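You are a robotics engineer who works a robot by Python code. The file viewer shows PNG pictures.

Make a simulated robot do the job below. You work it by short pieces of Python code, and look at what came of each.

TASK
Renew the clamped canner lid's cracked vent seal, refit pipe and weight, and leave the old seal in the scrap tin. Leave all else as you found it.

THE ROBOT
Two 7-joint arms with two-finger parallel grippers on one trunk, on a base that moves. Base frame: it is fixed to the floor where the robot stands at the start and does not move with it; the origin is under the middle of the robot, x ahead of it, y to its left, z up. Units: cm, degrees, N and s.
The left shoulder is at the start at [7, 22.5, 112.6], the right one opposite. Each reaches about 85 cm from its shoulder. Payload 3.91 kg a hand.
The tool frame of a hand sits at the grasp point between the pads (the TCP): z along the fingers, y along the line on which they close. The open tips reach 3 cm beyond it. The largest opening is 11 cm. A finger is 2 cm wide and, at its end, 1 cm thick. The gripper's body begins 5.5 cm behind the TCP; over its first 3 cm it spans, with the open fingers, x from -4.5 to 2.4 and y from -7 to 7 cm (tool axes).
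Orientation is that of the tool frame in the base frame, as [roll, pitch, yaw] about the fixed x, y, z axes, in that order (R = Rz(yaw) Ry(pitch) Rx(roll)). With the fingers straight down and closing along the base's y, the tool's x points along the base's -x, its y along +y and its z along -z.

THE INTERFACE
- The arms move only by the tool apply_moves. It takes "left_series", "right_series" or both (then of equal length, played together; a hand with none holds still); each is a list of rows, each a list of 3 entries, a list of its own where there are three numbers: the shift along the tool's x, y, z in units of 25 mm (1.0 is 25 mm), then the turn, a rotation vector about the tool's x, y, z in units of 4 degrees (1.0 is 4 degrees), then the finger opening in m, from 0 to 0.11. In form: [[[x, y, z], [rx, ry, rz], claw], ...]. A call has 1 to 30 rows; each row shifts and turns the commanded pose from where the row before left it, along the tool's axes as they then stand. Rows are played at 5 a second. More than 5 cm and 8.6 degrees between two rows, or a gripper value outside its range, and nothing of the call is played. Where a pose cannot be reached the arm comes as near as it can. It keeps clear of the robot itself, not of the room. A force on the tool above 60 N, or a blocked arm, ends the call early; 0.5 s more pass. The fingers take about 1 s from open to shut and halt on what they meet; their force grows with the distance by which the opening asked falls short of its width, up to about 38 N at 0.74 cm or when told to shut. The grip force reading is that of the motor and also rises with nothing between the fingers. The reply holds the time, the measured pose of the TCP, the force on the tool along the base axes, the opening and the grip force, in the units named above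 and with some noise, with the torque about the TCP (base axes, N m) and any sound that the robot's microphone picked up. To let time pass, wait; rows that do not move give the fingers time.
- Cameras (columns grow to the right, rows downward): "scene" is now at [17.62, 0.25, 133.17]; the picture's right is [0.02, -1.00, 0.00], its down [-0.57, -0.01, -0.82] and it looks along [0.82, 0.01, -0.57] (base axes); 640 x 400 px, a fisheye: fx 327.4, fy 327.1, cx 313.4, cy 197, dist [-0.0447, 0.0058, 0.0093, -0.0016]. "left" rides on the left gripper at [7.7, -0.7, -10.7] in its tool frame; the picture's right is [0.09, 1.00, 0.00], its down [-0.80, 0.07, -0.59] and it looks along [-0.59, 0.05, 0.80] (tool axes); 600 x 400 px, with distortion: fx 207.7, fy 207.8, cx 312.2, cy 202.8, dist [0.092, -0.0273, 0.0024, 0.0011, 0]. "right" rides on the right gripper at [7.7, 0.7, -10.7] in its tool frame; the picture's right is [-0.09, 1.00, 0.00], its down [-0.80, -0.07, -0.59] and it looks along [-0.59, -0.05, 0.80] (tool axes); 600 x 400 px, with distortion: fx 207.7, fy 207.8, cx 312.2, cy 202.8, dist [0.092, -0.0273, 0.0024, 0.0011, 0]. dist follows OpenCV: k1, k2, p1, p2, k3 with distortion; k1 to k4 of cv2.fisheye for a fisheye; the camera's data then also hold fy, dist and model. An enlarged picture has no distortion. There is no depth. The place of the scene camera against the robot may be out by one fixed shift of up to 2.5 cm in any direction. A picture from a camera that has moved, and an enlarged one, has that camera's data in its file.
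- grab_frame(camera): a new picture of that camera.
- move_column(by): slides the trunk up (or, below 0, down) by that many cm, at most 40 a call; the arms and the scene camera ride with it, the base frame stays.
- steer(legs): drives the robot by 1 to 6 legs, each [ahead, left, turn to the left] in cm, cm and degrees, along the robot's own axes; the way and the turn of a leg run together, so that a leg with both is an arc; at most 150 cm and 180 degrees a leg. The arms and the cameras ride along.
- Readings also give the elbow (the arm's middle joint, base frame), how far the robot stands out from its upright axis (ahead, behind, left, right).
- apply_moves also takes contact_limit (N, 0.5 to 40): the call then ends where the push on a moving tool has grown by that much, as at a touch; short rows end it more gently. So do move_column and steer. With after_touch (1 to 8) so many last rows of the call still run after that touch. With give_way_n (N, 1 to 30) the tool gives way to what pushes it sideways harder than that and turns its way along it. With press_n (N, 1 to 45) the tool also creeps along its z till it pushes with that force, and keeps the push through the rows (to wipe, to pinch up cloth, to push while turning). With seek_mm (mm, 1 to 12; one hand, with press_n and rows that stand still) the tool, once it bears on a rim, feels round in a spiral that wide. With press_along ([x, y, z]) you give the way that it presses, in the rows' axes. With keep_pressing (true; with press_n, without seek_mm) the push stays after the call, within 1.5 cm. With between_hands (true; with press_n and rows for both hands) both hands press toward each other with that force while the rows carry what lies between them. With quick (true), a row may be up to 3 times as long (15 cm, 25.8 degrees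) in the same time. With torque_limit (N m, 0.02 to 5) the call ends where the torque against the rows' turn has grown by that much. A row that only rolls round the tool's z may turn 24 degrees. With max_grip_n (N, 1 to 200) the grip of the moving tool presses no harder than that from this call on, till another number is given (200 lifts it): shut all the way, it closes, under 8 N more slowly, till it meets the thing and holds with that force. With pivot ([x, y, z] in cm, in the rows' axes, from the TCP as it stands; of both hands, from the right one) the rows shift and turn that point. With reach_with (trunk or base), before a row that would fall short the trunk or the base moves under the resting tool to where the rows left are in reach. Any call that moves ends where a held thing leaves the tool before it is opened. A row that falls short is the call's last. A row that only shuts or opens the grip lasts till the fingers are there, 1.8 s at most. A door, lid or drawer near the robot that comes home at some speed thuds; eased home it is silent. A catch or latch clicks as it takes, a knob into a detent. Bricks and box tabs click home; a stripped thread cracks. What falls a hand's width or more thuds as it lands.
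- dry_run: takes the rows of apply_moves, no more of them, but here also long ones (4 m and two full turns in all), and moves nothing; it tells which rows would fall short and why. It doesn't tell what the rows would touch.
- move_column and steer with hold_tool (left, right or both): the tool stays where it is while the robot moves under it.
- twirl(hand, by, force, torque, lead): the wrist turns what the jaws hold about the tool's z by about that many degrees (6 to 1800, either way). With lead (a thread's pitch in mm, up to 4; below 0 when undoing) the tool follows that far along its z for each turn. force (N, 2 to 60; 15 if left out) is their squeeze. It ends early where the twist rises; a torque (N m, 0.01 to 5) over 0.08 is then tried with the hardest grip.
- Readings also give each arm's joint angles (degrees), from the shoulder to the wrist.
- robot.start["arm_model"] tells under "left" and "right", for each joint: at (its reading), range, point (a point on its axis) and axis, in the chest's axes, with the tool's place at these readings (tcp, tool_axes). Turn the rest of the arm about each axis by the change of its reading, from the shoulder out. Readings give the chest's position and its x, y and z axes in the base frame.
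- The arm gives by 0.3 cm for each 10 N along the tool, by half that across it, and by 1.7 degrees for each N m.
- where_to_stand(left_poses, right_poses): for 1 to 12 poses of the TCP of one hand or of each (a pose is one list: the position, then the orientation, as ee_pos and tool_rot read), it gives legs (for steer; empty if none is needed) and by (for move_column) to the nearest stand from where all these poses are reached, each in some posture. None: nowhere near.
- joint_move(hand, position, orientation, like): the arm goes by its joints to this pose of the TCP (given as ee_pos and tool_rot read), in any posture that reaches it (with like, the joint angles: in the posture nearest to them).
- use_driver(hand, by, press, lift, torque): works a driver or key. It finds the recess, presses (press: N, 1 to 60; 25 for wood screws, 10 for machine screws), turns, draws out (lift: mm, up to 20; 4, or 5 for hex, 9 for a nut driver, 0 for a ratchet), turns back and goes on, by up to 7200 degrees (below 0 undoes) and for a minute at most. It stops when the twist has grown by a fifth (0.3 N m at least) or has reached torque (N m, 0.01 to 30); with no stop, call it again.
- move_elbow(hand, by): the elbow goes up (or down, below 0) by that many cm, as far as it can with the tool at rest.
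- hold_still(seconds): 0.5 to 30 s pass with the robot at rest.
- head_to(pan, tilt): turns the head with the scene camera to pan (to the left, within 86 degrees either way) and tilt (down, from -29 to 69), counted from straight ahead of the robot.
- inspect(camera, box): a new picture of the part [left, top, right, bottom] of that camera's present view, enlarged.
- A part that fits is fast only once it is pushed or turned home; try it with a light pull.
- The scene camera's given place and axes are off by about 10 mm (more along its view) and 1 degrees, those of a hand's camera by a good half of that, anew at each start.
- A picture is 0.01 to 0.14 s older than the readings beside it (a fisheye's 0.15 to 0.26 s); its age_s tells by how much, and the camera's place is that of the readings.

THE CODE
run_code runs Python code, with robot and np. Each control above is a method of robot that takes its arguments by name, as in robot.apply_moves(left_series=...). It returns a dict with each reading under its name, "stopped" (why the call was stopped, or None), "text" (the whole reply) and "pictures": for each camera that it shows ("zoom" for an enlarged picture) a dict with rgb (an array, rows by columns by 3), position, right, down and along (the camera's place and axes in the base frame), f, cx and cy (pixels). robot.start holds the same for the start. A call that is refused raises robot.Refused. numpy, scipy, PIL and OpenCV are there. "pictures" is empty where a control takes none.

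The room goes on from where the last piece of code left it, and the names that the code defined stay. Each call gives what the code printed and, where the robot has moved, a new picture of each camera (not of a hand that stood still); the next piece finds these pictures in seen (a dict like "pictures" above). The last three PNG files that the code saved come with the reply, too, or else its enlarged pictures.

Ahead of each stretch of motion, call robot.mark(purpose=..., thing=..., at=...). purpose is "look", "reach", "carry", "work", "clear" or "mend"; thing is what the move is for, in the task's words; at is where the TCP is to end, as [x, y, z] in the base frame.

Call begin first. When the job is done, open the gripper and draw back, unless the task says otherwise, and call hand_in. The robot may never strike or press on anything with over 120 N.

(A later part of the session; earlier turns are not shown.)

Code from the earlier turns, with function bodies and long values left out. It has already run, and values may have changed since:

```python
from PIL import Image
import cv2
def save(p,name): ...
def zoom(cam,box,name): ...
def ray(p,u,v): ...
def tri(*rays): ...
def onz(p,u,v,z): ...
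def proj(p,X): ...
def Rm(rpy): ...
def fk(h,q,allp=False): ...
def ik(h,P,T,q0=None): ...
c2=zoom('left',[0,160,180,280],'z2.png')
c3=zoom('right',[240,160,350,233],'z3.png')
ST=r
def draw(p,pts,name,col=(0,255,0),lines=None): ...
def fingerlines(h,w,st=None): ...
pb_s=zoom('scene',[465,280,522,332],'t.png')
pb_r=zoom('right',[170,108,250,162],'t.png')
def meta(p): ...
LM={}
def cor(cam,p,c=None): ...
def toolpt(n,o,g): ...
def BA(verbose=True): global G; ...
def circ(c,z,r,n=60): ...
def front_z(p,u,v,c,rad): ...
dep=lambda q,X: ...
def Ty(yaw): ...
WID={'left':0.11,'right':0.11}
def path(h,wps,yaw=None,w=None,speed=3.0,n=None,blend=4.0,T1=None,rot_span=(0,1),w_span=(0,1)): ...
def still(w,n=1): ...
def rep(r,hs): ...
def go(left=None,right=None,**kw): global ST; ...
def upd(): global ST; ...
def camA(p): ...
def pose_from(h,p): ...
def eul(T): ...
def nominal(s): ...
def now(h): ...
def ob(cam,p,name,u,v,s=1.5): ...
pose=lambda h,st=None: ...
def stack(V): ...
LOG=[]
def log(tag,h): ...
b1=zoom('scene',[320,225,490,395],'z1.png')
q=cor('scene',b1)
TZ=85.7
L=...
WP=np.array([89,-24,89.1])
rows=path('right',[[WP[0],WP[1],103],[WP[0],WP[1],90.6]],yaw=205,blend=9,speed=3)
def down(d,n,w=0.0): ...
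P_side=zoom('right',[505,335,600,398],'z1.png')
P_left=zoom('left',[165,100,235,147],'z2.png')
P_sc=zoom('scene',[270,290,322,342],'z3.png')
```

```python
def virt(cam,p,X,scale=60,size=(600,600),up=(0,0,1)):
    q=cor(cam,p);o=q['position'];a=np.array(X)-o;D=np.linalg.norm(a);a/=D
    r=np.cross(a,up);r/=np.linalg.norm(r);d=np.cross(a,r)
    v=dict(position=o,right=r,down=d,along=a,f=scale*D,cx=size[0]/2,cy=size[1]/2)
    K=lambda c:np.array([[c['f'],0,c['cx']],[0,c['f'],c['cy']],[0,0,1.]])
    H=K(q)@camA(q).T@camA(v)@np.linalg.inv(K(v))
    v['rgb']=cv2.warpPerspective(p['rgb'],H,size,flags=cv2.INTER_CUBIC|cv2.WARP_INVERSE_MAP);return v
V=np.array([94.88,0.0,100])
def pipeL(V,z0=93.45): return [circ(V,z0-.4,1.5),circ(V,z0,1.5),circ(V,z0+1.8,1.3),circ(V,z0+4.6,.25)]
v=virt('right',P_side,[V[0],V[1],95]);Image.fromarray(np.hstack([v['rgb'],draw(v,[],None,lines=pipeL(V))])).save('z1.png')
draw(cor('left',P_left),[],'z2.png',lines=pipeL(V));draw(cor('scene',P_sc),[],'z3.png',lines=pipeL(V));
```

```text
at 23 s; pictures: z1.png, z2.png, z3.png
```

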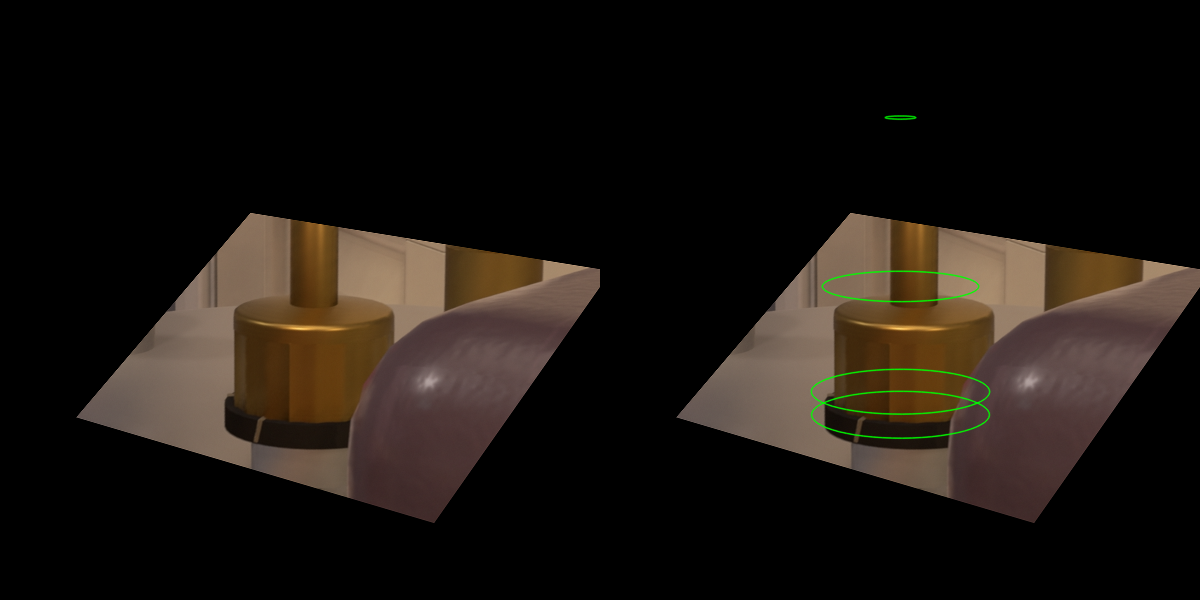

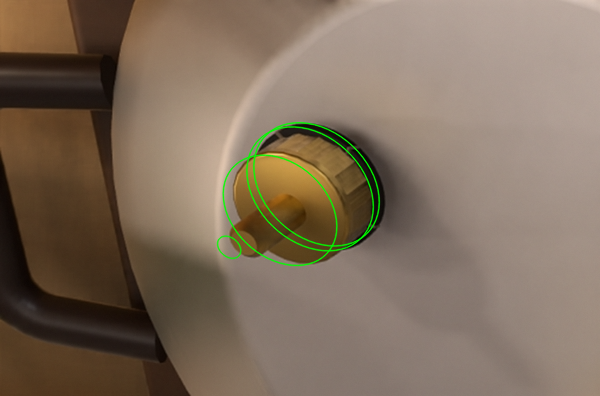

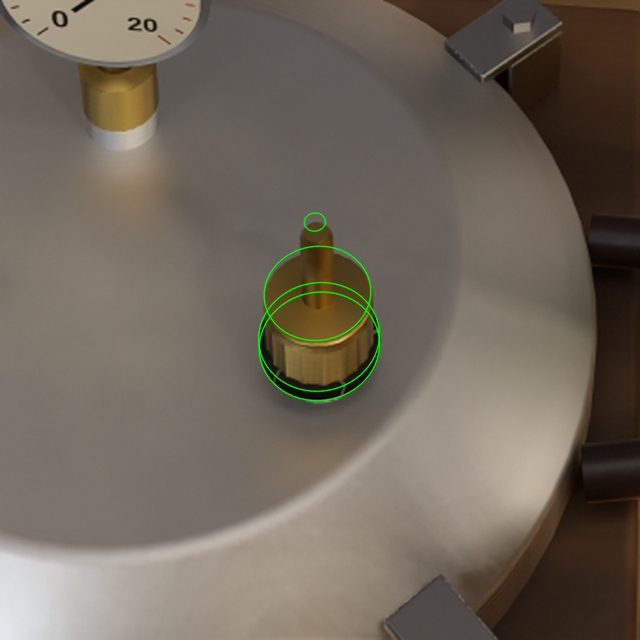

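```python
WSET=np.array([89.19,-23.94,89.36])
robot.mark(purpose="clear",thing="weight",at=[WSET[0],WSET[1],102])
WID['right']=0.052
go(right=still(0.052,1)+path('right',[[WSET[0],WSET[1],102]],speed=3))
robot.mark(purpose="reach",thing="pipe",at=[V[0],V[1],96.7])
rows=path('left',[[V[0],V[1],110],[V[0],V[1],102]],yaw=135,w=0.044)
print(robot.dry_run(left_series=rows)['text'])
go(left=rows);log('pabove','left')
a1=zoom('left',[245,110,375,197],'z1.png');a2=zoom('left',[170,30,470,230],'z2.png');a3=zoom('scene',[260,270,330,340],'z3.png')
draw(cor('left',a1),[],'z1.png',lines=[circ(V,93.35,1.5),circ(V,94.95,1.3),circ(V,97.7,.25)]);
CUR={h:now(h) for h in('left','right')}
```

```text
t 24.8 stopped: None
  right [89.03, -24.1, 101.99] [180.0, 0.1, -154.8] F [-0.1, -0.2, -0.2] M [0.02, 0.02, 0.0] w 5.16 g 0.0 q [112.7, 45.8, -117.8, 107.3, -74.6, 11.4, 123.8]
  > right joints allow a turn about the tool's z of: [50.0, -300.0]
every row is in reach
t 29.2 stopped: None
  left [94.63, 0.05, 102.16] [180.0, -0.2, 135.5] F [0.0, 0.8, 0.0] M [-0.02, 0.02, 0.01] w 4.51 g 0.1 q [117.7, 4.6, -128.7, 84.9, -56.1, 30.4, 125.6]
  > left joints allow a turn about the tool's z of: [310.0, -60.0]
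  pabove [ 94.62  -0.03 101.98] [179.92  -0.18 135.42]
at 29 s; pictures: scene, right, left, z2.png, z3.png, z1.png
```

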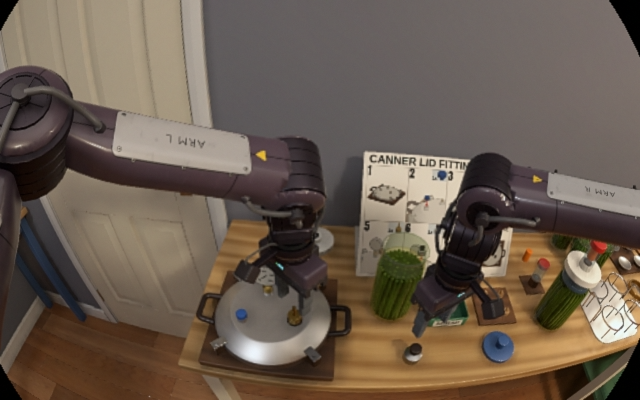

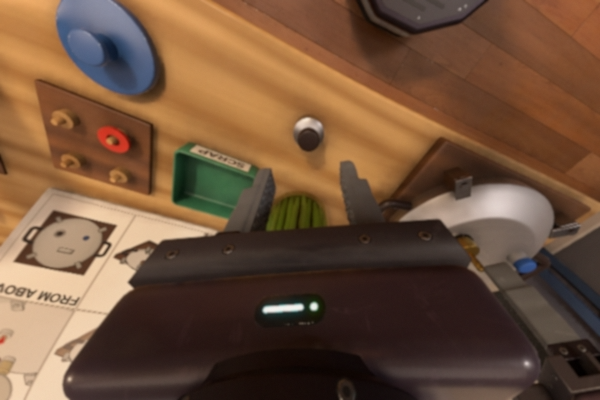

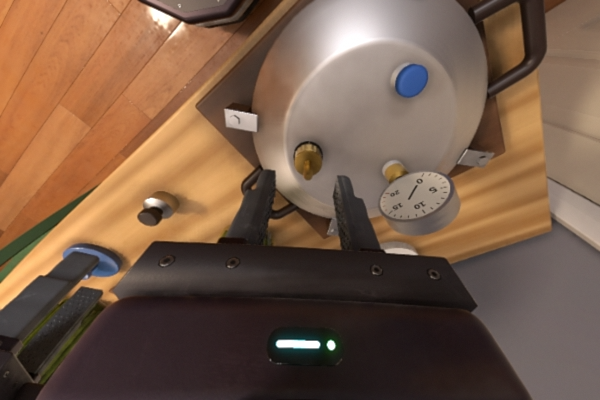

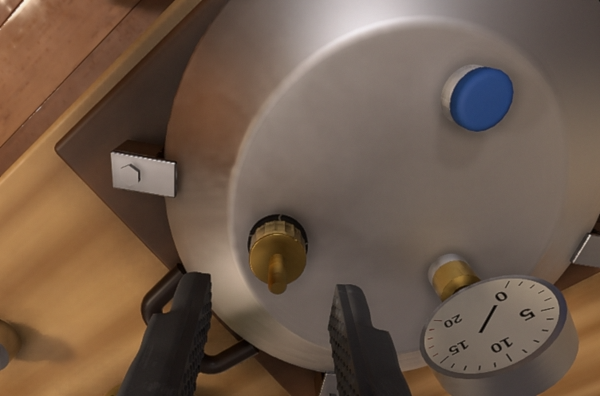

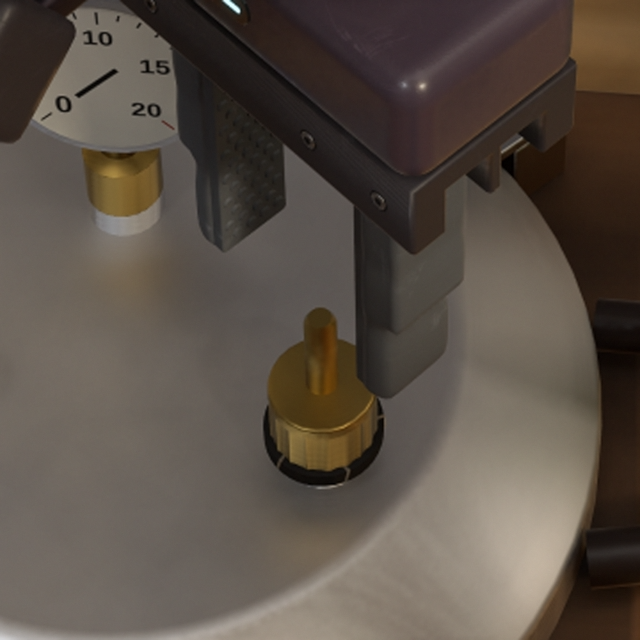

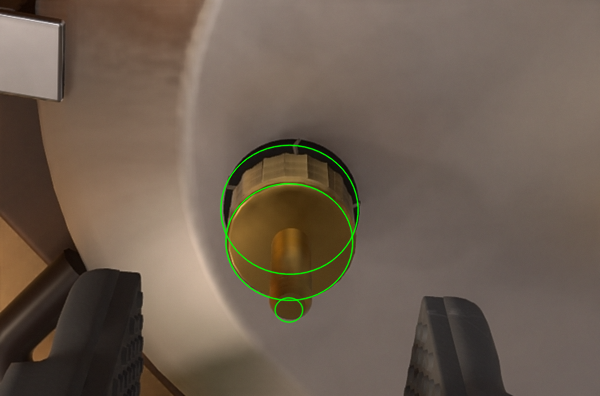

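```python
for n,uv in [('plug',(484,99)),('bNR',(128,172))]: ob('left',a2,n,*uv)
go(left=path('left',[[V[0],V[1],96.7]],yaw=135,speed=1.5));log('pdown','left')
def pipeL(V,z0=93.35): return [circ(V,z0,1.5),circ(V,z0+1.6,1.3),circ(V,z0+4.3,.25)]
a1=zoom('left',[245,140,375,227],'z1.png');a3=zoom('scene',[266,285,326,345],'z2.png');a2=zoom('right',[440,215,530,275],'z3.png')
P,T=now('left')
im=draw(cor('left',a1),[],None,lines=pipeL(P)+fingerlines('left',ST['left_width']+.16))
Image.fromarray(np.hstack([a1['rgb'],im])).save('z1.png')
save(virt('right',a2,[V[0],V[1],95]),'z3.png')
```

```text
t 30.5 stopped: None
  left [95.0, -0.05, 96.74] [180.0, 0.3, 134.9] F [-0.3, 0.5, -0.5] M [-0.02, -0.02, -0.01] w 4.51 g 0.0 q [109.3, 4.5, -128.1, 81.6, -55.8, 23.7, 123.2]
  > left joints allow a turn about the tool's z of: [310.0, -60.0]
  pdown [95.04 -0.07 96.82] [179.95   0.34 134.89]
at 31 s; pictures: scene, left, z2.png, z1.png, z3.png
```

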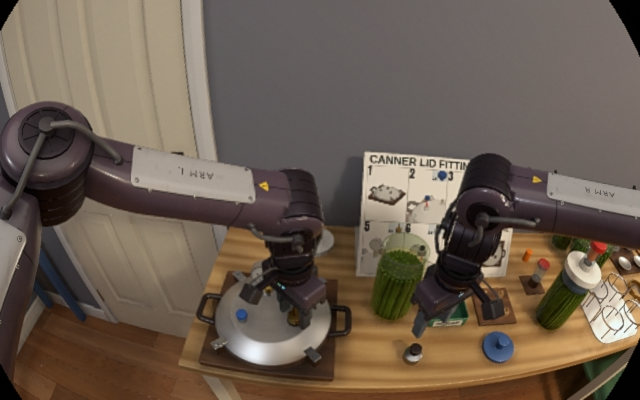

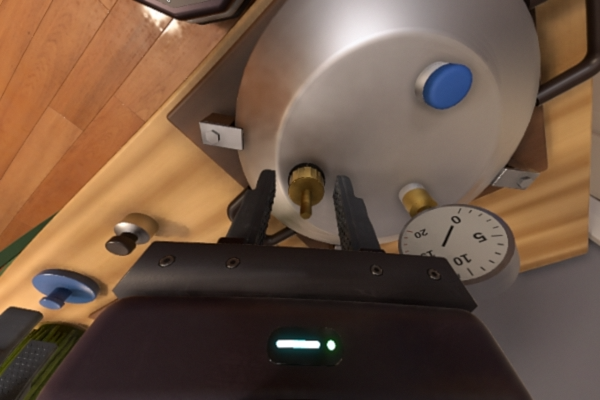

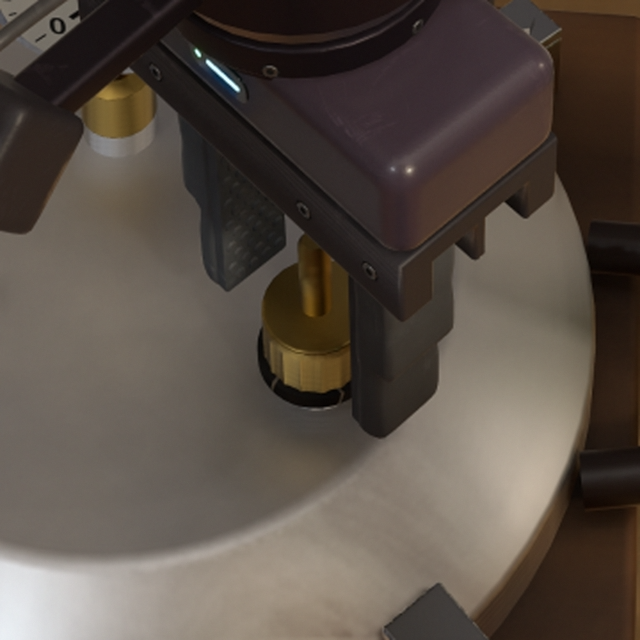

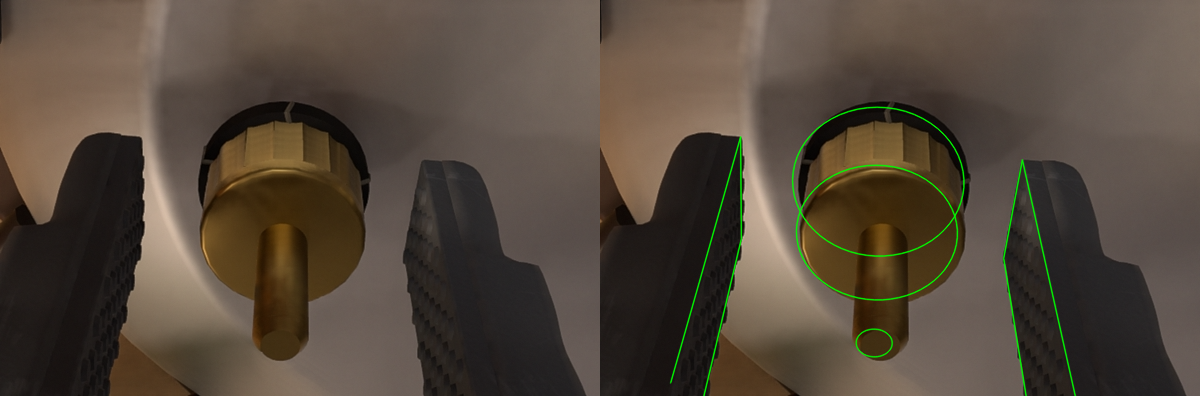

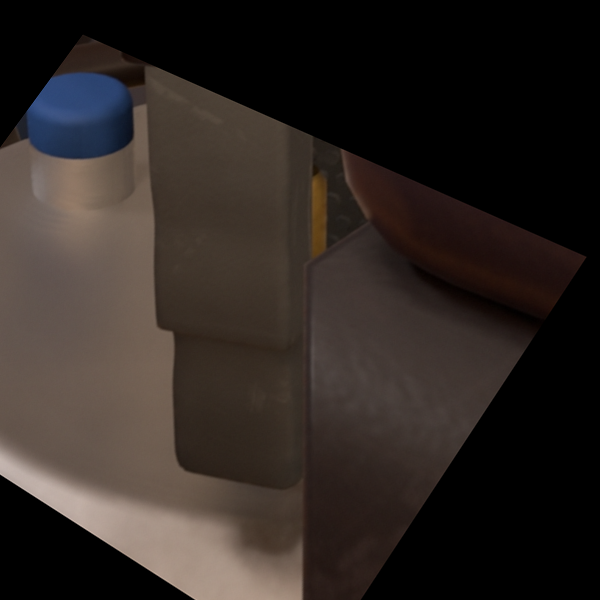

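```python
go(left=[[[0,0.1/2.5,0.06/2.5],[0,0,0],0.034]]+still(0.0,3));log('pgrip','left')
P_grip0=zoom('left',[245,140,375,227],'z1.png');P_sc0=zoom('scene',[266,285,326,345],'/tmp/t.png')
robot.mark(purpose="work",thing="pipe",at=[V[0],V[1],97.2])
r=robot.twirl(hand='left',by=-360,force=35,lead=-1.5);ST=r;rep(r,['left']);log('tw1','left')
a1=zoom('left',[245,140,375,227],'z2.png');a3=zoom('scene',[266,285,326,345],'z3.png');save(P_grip0,'z1.png')
```

```text
t 31.8 stopped: None
  left [94.91, 0.08, 96.63] [180.0, 0.1, 134.4] F [-0.7, 0.8, -0.6] M [0.02, 0.01, 0.0] w 2.61 g 37.8 q [109.2, 4.6, -128.3, 81.6, -55.7, 23.7, 122.7]
  > left_mean force: [-1.14, 0.37, 0.33]
  > right_mean force: [0.38, 0.03, -0.13]
  > left joints allow a turn about the tool's z of: [310.0, -60.0]
  pgrip [94.97  0.04 96.65] [-179.99    0.13  134.54]
t 50.0 stopped: None
  left [95.03, 0.07, 96.77] [179.7, 0.4, 135.1] F [-0.5, -1.0, 0.0] M [-0.01, -0.01, -0.01] w 4.12 g 0.0 q [95.9, 10.3, -107.5, 76.3, -75.1, 8.9, 111.6]
  > left_mean force: [-1.16, -0.99, -2.56]
  > right_mean force: [0.06, -0.05, -0.05]
  > fingers rolled: -360.0
  > strokes: 3
  tw1 [95.15  0.   96.94] [179.68   0.35 134.93]
at 50 s; pictures: scene, left, z2.png, z3.png, z1.png
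```

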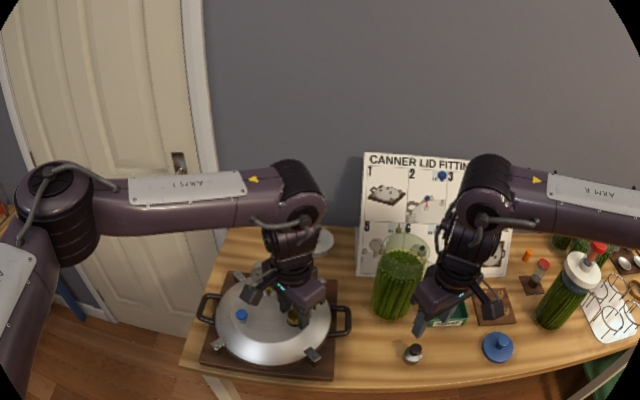

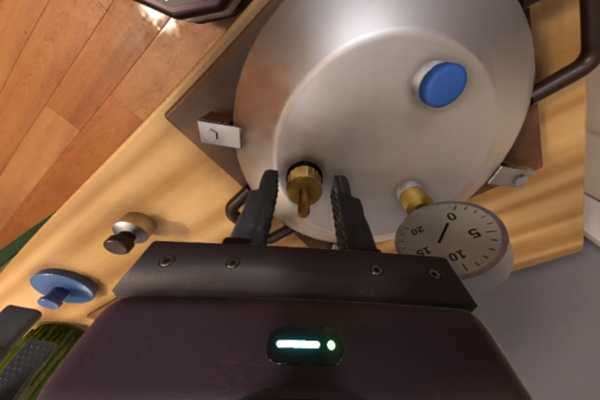

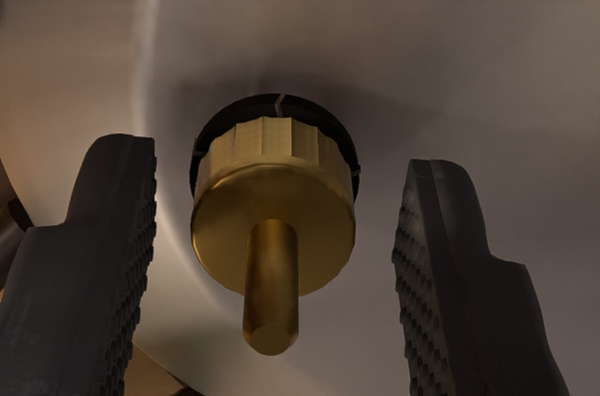

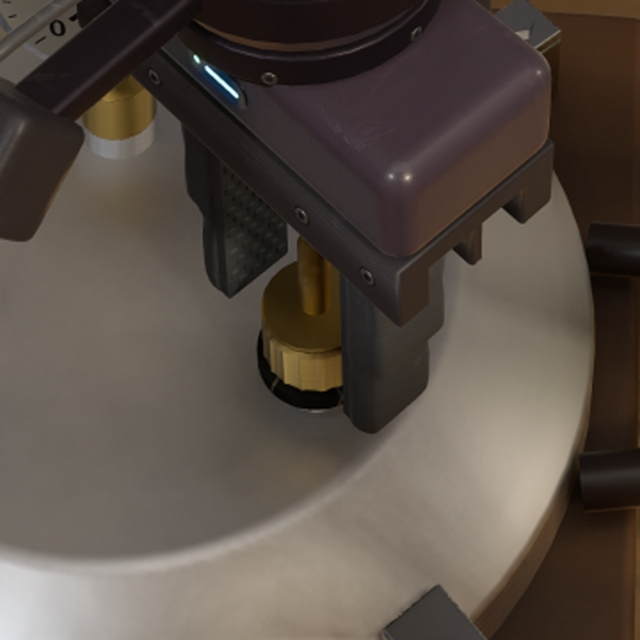

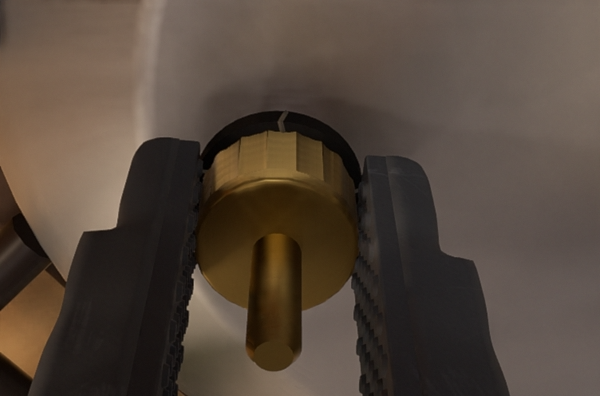

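```python
r=robot.twirl(hand='left',by=-1080,force=30,lead=-1.5);ST=r;rep(r,['left']);log('tw2','left')
a1=zoom('left',[245,140,375,227],'z2.png');a3=zoom('scene',[266,285,326,345],'z3.png')
```

```text
t 84.2 stopped: it has come off its thread and is still held
  left [95.19, 0.09, 97.62] [179.6, -0.3, 175.4] F [0.6, -0.9, -0.5] M [0.01, 0.03, -0.01] w 2.61 g 28.8 q [95.3, 10.7, -102.9, 75.4, -80.0, 7.7, 150.4]
  > fingers rolled: -760.0
  > strokes: 5
  > stopped: it has come off its thread and is still held
  tw2 [95.09 -0.09 97.65] [179.68  -0.1  175.31]
at 84 s; pictures: scene, left, z2.png, z3.png
```

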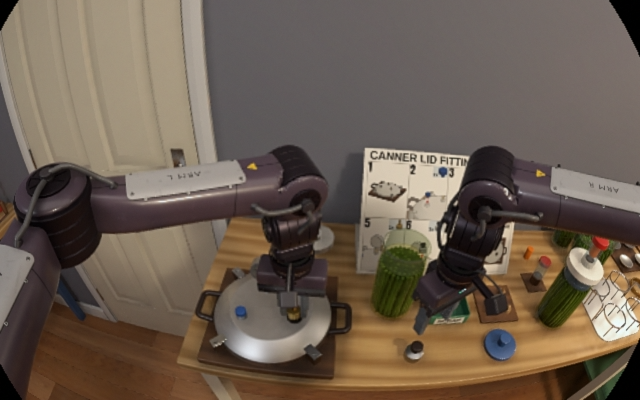

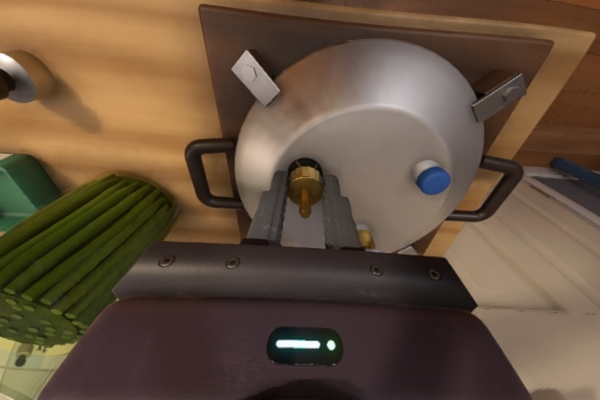

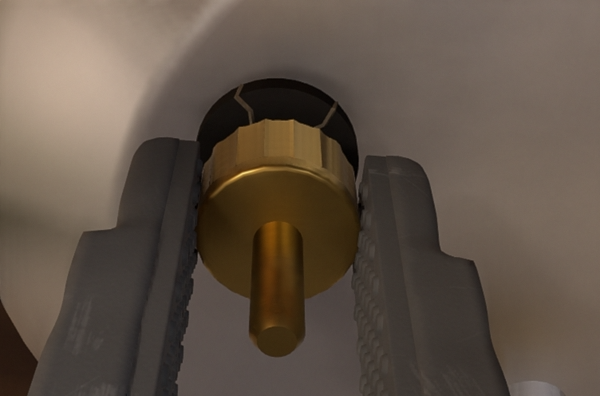

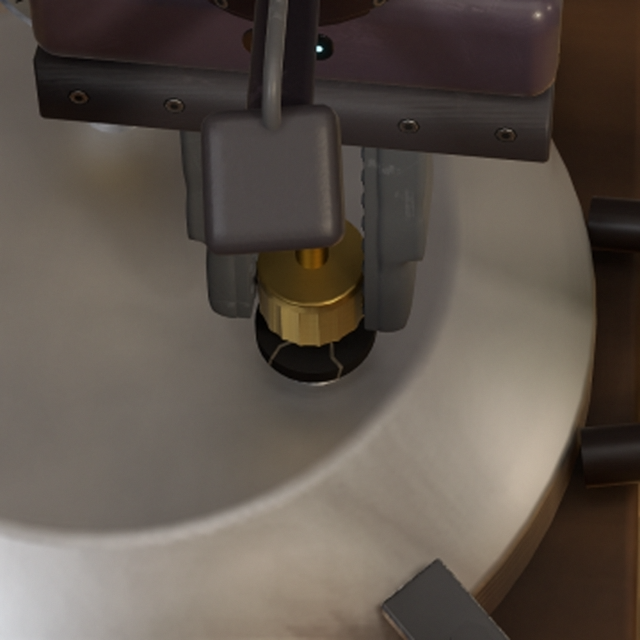

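```python
P_held=a1;POFF=(LOG[-1][2]+LOG[-1][4])/2
robot.mark(purpose="carry",thing="pipe",at=[92,21,101])
go(left=[[[0,0,-d/2.5],[0,0,0],0.0] for d in (0.4,0.5,0.6,0.6)],contact_limit=8)
Stud_l=zoom('left',[245,120,375,207],'z1.png')
if not ST['stopped']:
    P,T=now('left')
    go(left=path('left',[[P[0],P[1],102],[92,21,101]],speed=3,blend=2));log('pwait','left')
St_s=zoom('scene',[268,288,320,340],'z2.png')
def native(cam,X):
    p=robot.grab_frame(camera=cam)['pictures'][cam];q=cor(cam,p);d=camA(q).T@(np.array(X)-q['position'])
    K=np.array([[p['f'],0,p['cx']],[0,p['fy'],p['cy']],[0,0,1.]])
    fn=cv2.fisheye.projectPoints if cam=='scene' else cv2.projectPoints
    return fn(d.reshape(1,1,3),np.zeros(3),np.zeros(3),K,np.array(p['dist'],float))[0].ravel()
def look(cam,X,name='/tmp/t.png',half=None):
    u,v=native(cam,X);hw=half or (27 if cam=='scene' else 50);hh=hw if cam=='scene' else hw*2/3
    W=640 if cam=='scene' else 600
    u=np.clip(u,hw,W-hw);v=np.clip(v,hh,400-hh)
    p=robot.inspect(camera=cam,box=[int(u-hw),int(v-hh),int(u+hw),int(v+hh)])['pictures']['zoom']
    if name!='/tmp/t.png': save(p,name)
    return p
St_l=look('left',[V[0],V[1],93.5],'z3.png',35)
```

```text
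t 85.5 stopped: None
  left [95.13, -0.11, 99.71] [179.6, -0.3, 175.4] F [-0.1, 0.4, -0.7] M [-0.01, 0.02, 0.04] w 2.6 g 37.6 q [101.3, 9.8, -108.1, 77.2, -76.9, 14.2, 152.8]
  > left joints allow a turn about the tool's z of: [350.0, -20.0]
t 88.7 stopped: None
  left [91.81, 21.07, 100.94] [179.6, -0.4, 175.4] F [0.1, 0.3, -1.0] M [0.02, -0.03, 0.02] w 2.6 g 37.3 q [113.1, 43.7, -121.8, 100.9, -72.1, 13.1, 140.2]
  > left joints allow a turn about the tool's z of: [320.0, -30.0]
  pwait [ 91.75  20.91 100.91] [179.67  -0.21 175.3 ]
at 89 s; pictures: scene, left, z1.png, z2.png, z3.png
```

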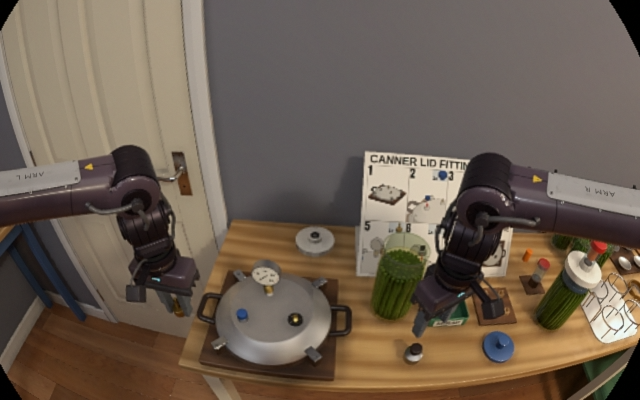

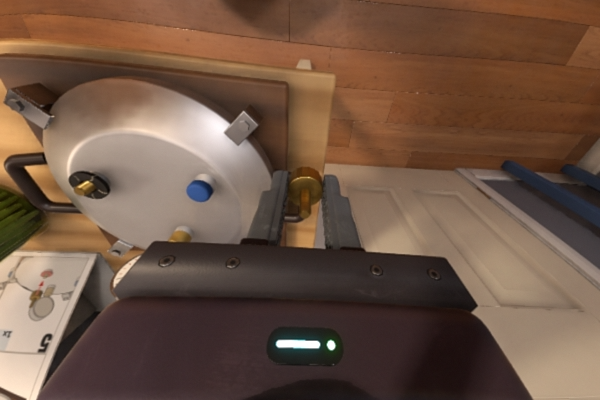

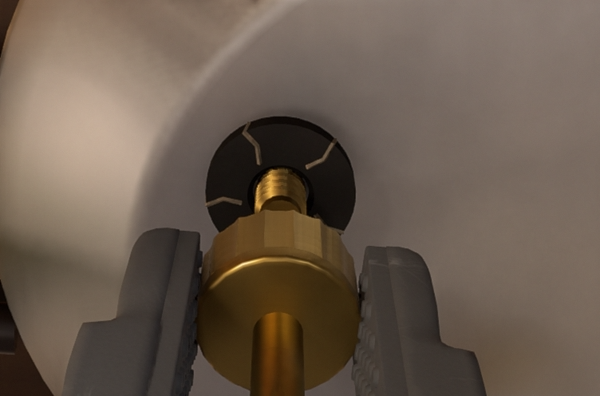

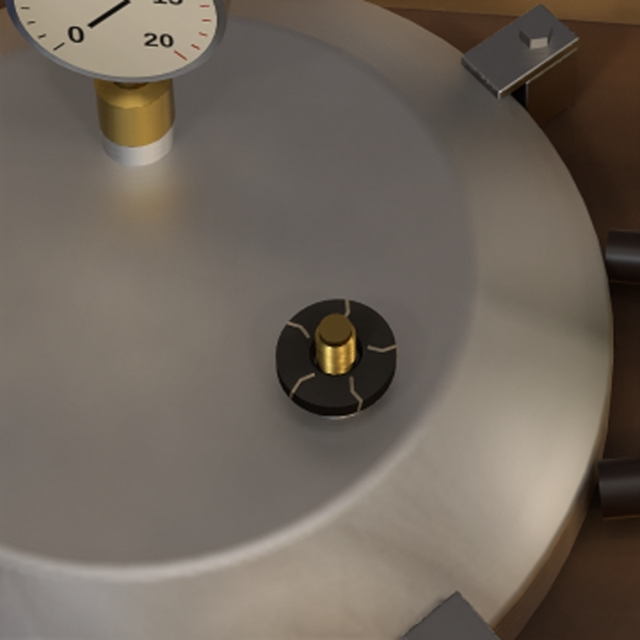

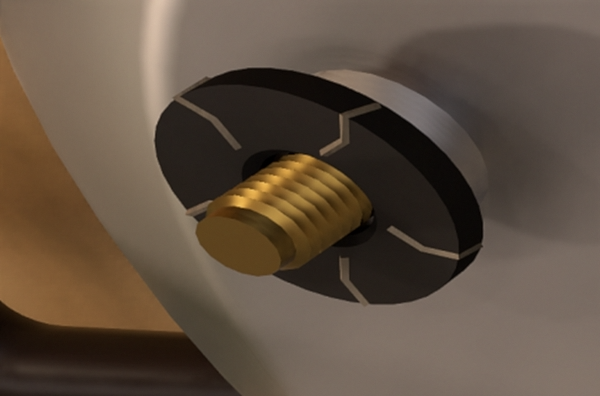

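```python
CUR={h:now(h) for h in('left','right')}
print('stud top',tri(ray(cor('scene',St_s),335,329),ray(cor('left',St_l),238,246)))
print('seal top',tri(ray(cor('scene',St_s),336,353),ray(cor('left',St_l),308,195)))
v=virt('left',St_l,[V[0],V[1],93.5],scale=120);L=[circ(V,93.35,1.5),circ(V,92.95,1.5),circ(V,94.45,.38),circ(V,92.15,1.05)]
Image.fromarray(np.hstack([v['rgb'],draw(v,[],None,lines=L)])).save('z1.png')
pb2=zoom('right',[25,90,165,195],'z2.png');q=cor('right',pb2)
for n in('pegNL','pegNR','pegFL','pegFR'):print(n,proj(q,LM[n]))
sr=look('right',[V[0],V[1],93.5],half=40);v=virt('right',sr,[V[0],V[1],93.5],scale=120)
Image.fromarray(np.hstack([v['rgb'],draw(v,[],None,lines=L)])).save('z3.png')
```

```text
stud top (array([94.89, -0.01, 94.35]), [0.01, 0.01])
seal top (array([94.86, -0.01, 93.36]), [0.01, 0.01])
pegNL [352.07 189.49]
pegNR [157.84 117.8 ]
pegFL [362.08 331.95]
pegFR [192.27 275.69]
at 89 s; pictures: z1.png, z2.png, z3.png
```

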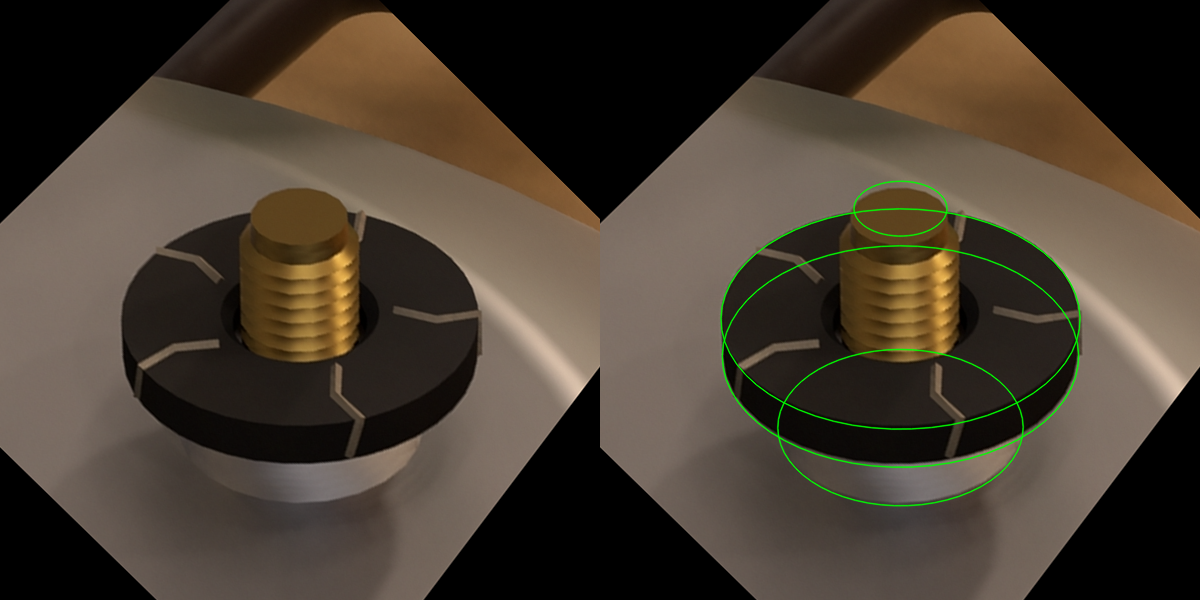

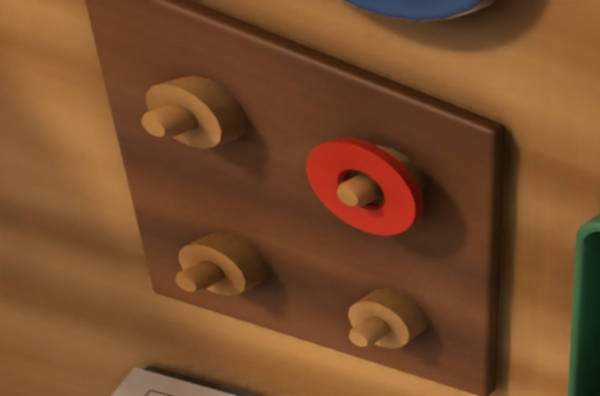

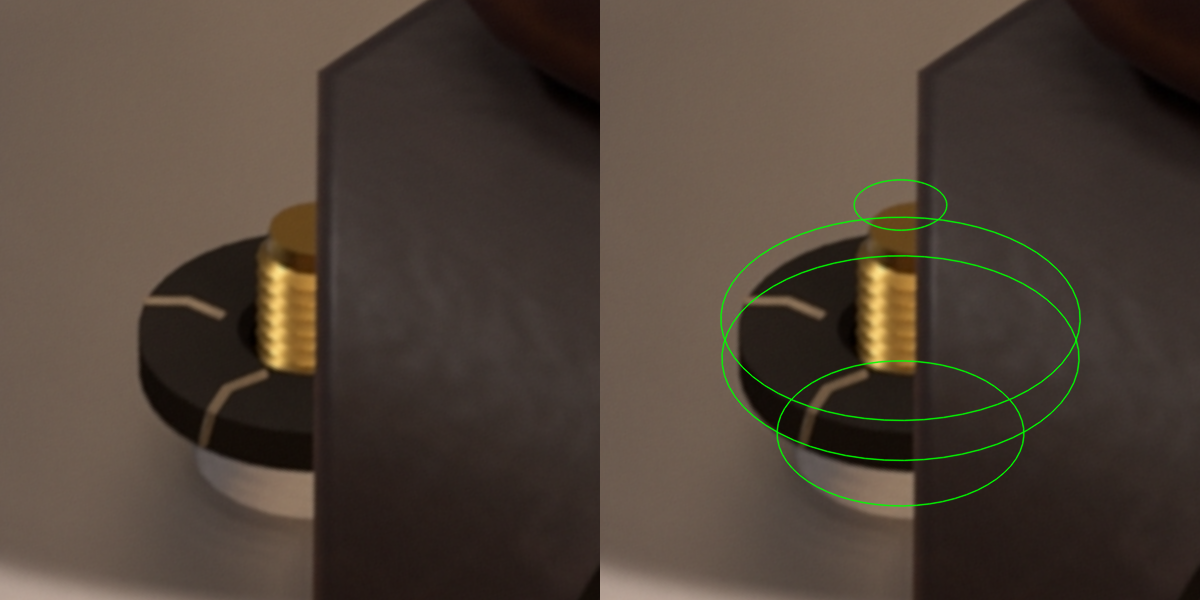

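```python
for n,uv in [('pegNL',(350,194)),('pegNR',(153,124)),('pegFL',(358,336)),('pegFR',(186,282))]: ob('right',pb2,n,*uv,s=2.5)
ob('scene',St_s,'stud',335,329,3);ob('left',St_l,'stud',238,246,8)
robot.mark(purpose="reach",thing="old seal",at=[94.9,0,95.65])
rows=path('right',[[94.9,0,102],[94.9,0,96.6]],yaw=215,w=0.044,speed=2.6,blend=4)
print(robot.dry_run(right_series=rows)['text'])
go(right=rows);log('osabove','right')
def sealL(c,z0=93.35): return [circ(c,z0,1.5),circ(c,z0,.65),circ(c,z0+1.0,.4)]
P,T=now('right')
a1=zoom('right',[255,135,365,208],'z1.png')
Image.fromarray(np.hstack([a1['rgb'],draw(cor('right',a1),[],None,lines=sealL(P)+fingerlines('right',ST['right_width']+.16))])).save('z1.png')
FL=fingerlines('right',ST['right_width']+.16)
v=virt('left',look('left',[V[0],V[1],94]),[V[0],V[1],94],scale=70);v2=virt('scene',look('scene',[V[0],V[1],94]),[V[0],V[1],94],scale=70)
Image.fromarray(np.hstack([draw(x,[],None,lines=sealL(V)+FL) for x in(v,v2)])).save('z2.png')
```

```text
every row is in reach
t 92.3 stopped: None
  right [94.83, 0.06, 96.56] [-179.9, -0.1, -145.0] F [0.6, 0.0, -0.3] M [-0.01, 0.01, 0.02] w 4.55 g 0.0 q [101.2, -0.2, -116.7, 71.4, -67.8, 18.7, 127.4]
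  > right joints allow a turn about the tool's z of: [50.0, -320.0]
  osabove [94.96  0.02 96.92] [-179.85    0.07 -144.93]
at 92 s; pictures: scene, right, z1.png, z2.png
```

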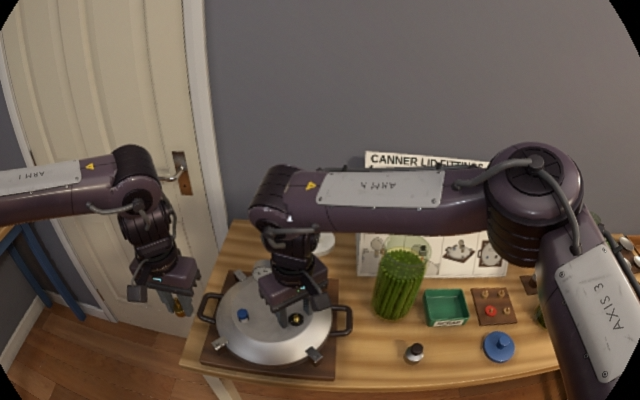

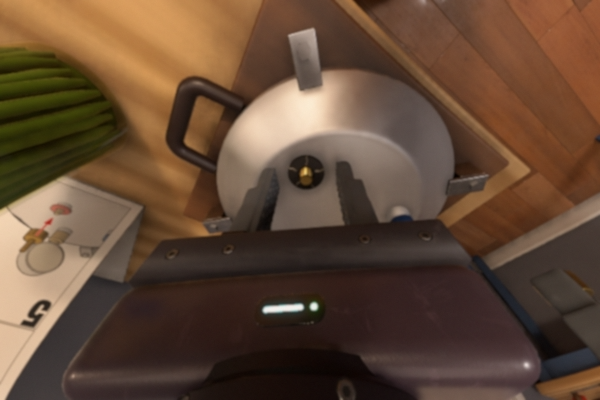

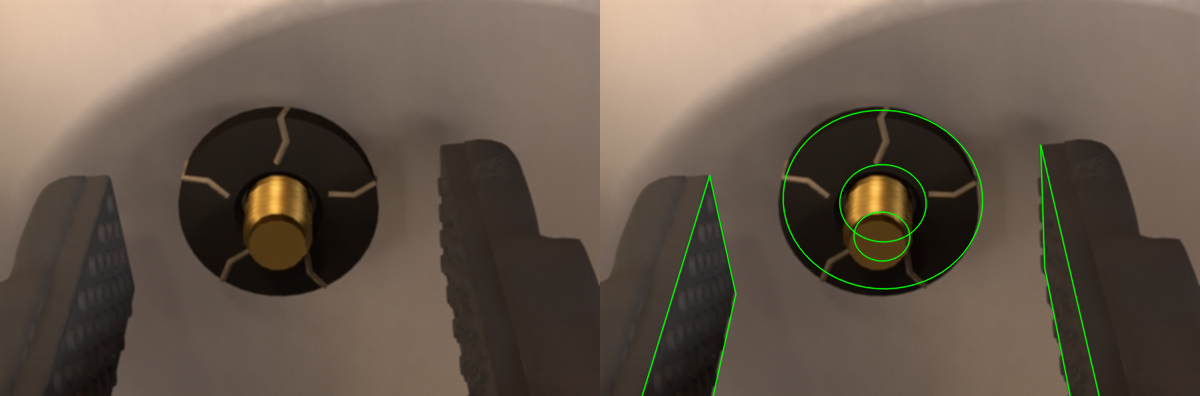

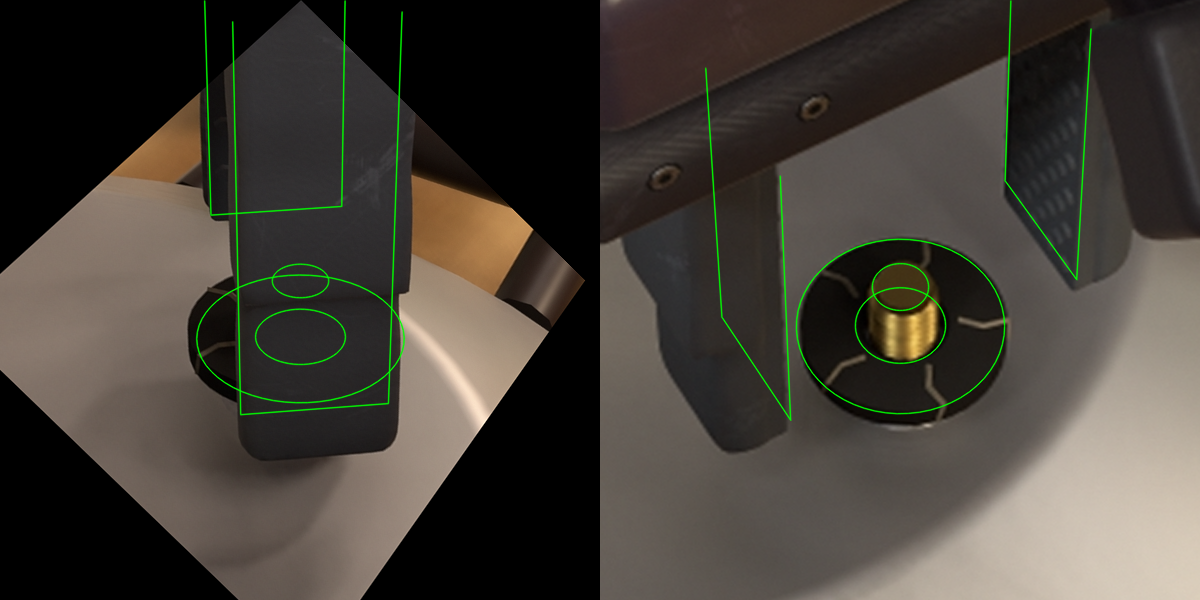

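```python
go(right=[[[0,-0.03/2.5,0.5/2.5],[0,0,0],0.044],[[0,-0.03/2.5,0.5/2.5],[0,0,0],0.044]],contact_limit=5)
go(right=still(0.0,3),max_grip_n=12);log('osgrip','right')
OS_grip=zoom('right',[255,135,365,208],'z1.png')
q=cor('scene',b1);TIN=(onz(q,312,192,88.9)+onz(q,437,197,88.9)+onz(q,477,303,88.9)+onz(q,338,292,88.9))/4;print('tin',TIN)
print(tri(ray(cor('scene',pb_s),70,358),ray(cor('right',pb_r),532,90)))
if 2.5<ST['right_width']<3.3:
    robot.mark(purpose="carry",thing="old seal",at=[TIN[0],TIN[1],89.6])
    go(right=[[[0,0,-d/2.5],[0,0,0],0.0] for d in (0.3,0.4,0.5,0.6,0.6)],contact_limit=8);log('oslift','right')
    a1=zoom('right',[255,135,365,208],'z2.png');look('scene',[V[0],V[1],94],'z3.png')
```

```text
t 94.0 stopped: None
  right [95.02, -0.04, 95.69] [-179.9, -0.1, -145.0] F [0.9, -0.7, 1.4] M [-0.01, 0.0, 0.02] w 4.55 g 0.0 q [100.8, -0.4, -118.4, 71.6, -66.0, 18.6, 128.1]
  > right joints allow a turn about the tool's z of: [50.0, -320.0]
t 96.1 stopped: None
  right [94.91, -0.12, 95.61] [-179.8, 0.0, -145.0] F [0.1, -0.2, 0.4] M [-0.01, -0.01, -0.04] w 2.94 g 10.3 q [100.8, -0.3, -118.2, 71.8, -66.0, 18.4, 128.1]
  > left_mean force: [0.42, 0.19, -0.69]
  > right_mean force: [0.02, 0.07, 0.16]
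  > right joints allow a turn about the tool's z of: [50.0, -320.0]
  osgrip [94.92 -0.08 95.83] [-179.79    0.22 -145.  ]
tin [100.59 -33.61  88.9 ]
(array([ 95.99, -38.17,  89.04]), [0.05, 0.05])
t 97.7 stopped: None
  right [94.8, -0.14, 97.98] [-179.8, 0.2, -145.1] F [0.2, 0.1, -0.1] M [-0.01, -0.02, 0.02] w 2.94 g 11.0 q [103.1, 0.6, -116.5, 73.1, -68.1, 19.5, 128.2]
  > right joints allow a turn about the tool's z of: [50.0, -320.0]
  oslift [94.81 -0.01 98.08] [-179.83    0.27 -145.03]
at 98 s; pictures: scene, right, z1.png, z2.png, z3.png
```

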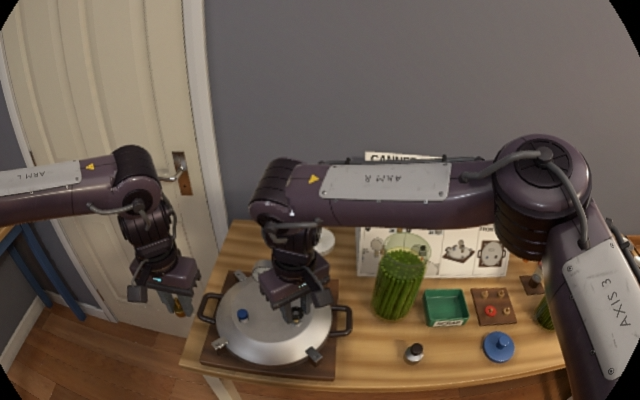

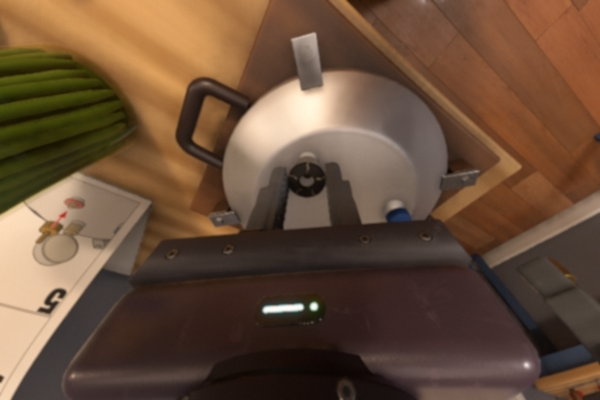

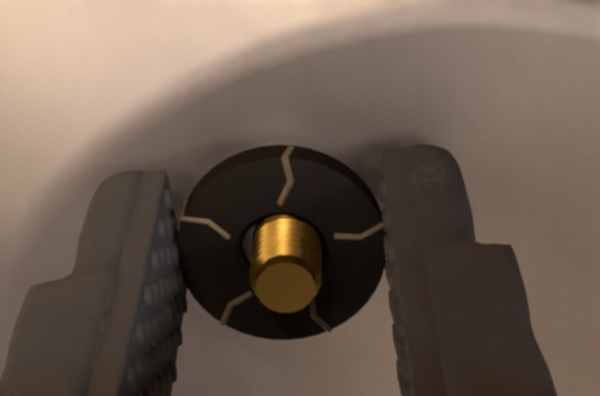

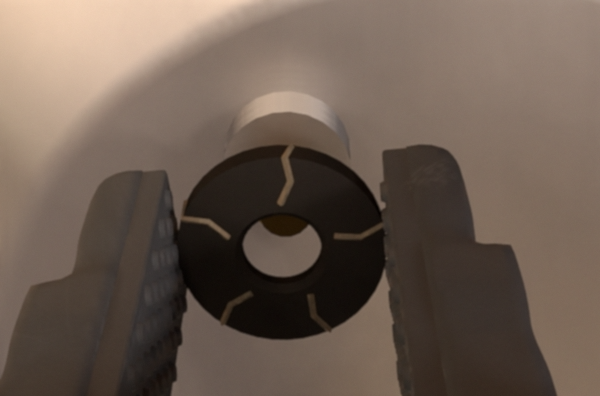

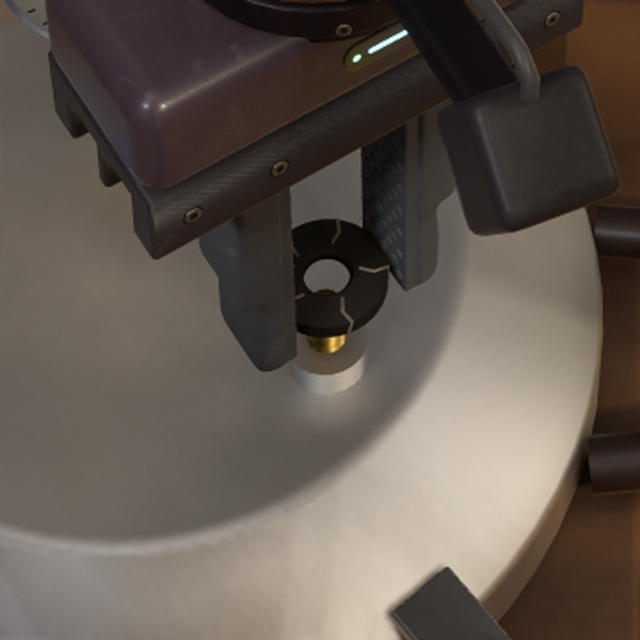

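```python
OS_lift=a1
BA()
J=np.array([103.0,-21.5])
L=[circ(J,85.95,4.7),circ(J,104,4.7)]
draw(cor('scene',b1),[],'z1.png',lines=L+[circ([99.8,-34.3],89,3.2)]);draw(cor('right',c3),[],'z2.png',lines=L);draw(cor('left',c2),[],'z3.png',lines=L);
```

```text
scene [ 1.24  1.18  0.66 -0.22  0.5  -0.48] [0.08 0.09 0.07 0.08 0.09 0.04]
left [ 0.29 -0.35 -0.67  0.34  0.94 -0.05] [0.02 0.05 0.08 0.09 0.08 0.06]
right [ 0.39  0.39 -0.98  0.59  0.1   0.66] [0.02 0.05 0.08 0.1  0.07 0.07]
G [ 0.97  3.02  2.36 -6.41  4.53  2.48  0.08]
bFL [108.02  13.7   91.33] [0.29 0.1  0.38]
bFR [106.97  -5.17  91.19] [0.23 0.07 0.3 ]
bNL [89.26 15.16 91.36] [0.07 0.08 0.17]
bNR [88.05 -3.8  91.23] [0.05 0.05 0.15]
knob [ 94.77   0.   100.05] [0.06 0.03 0.13]
pegFL [103.21 -45.73  88.63] [0.23 0.21 0.31]
pegFR [102.61 -50.51  88.82] [0.22 0.24 0.29]
pegNL [ 97.48 -44.93  88.94] [0.19 0.21 0.31]
pegNR [ 97.06 -49.99  88.85] [0.17 0.23 0.28]
plug [94.98 10.39 94.2 ] [0.07 0.06 0.16]
stud [94.92 -0.01 94.35] [0.08 0.07 0.14]
rms 0.9467992921890368
  big scene ('tip', 'left', -1, 1) [ 4.1  -0.44]
  big scene knob [ 0.67 -6.12]
  big right knob [-1.39 -7.48]
  big scene ('tip', 'right', -1, -1) [-5.77  4.71]
  big scene ('scr', 'right', 0, 1) [-4.69  7.35]
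  big scene ('scr', 'right', 1, 1) [-5.84  7.56]
at 98 s; pictures: z1.png, z2.png, z3.png
```

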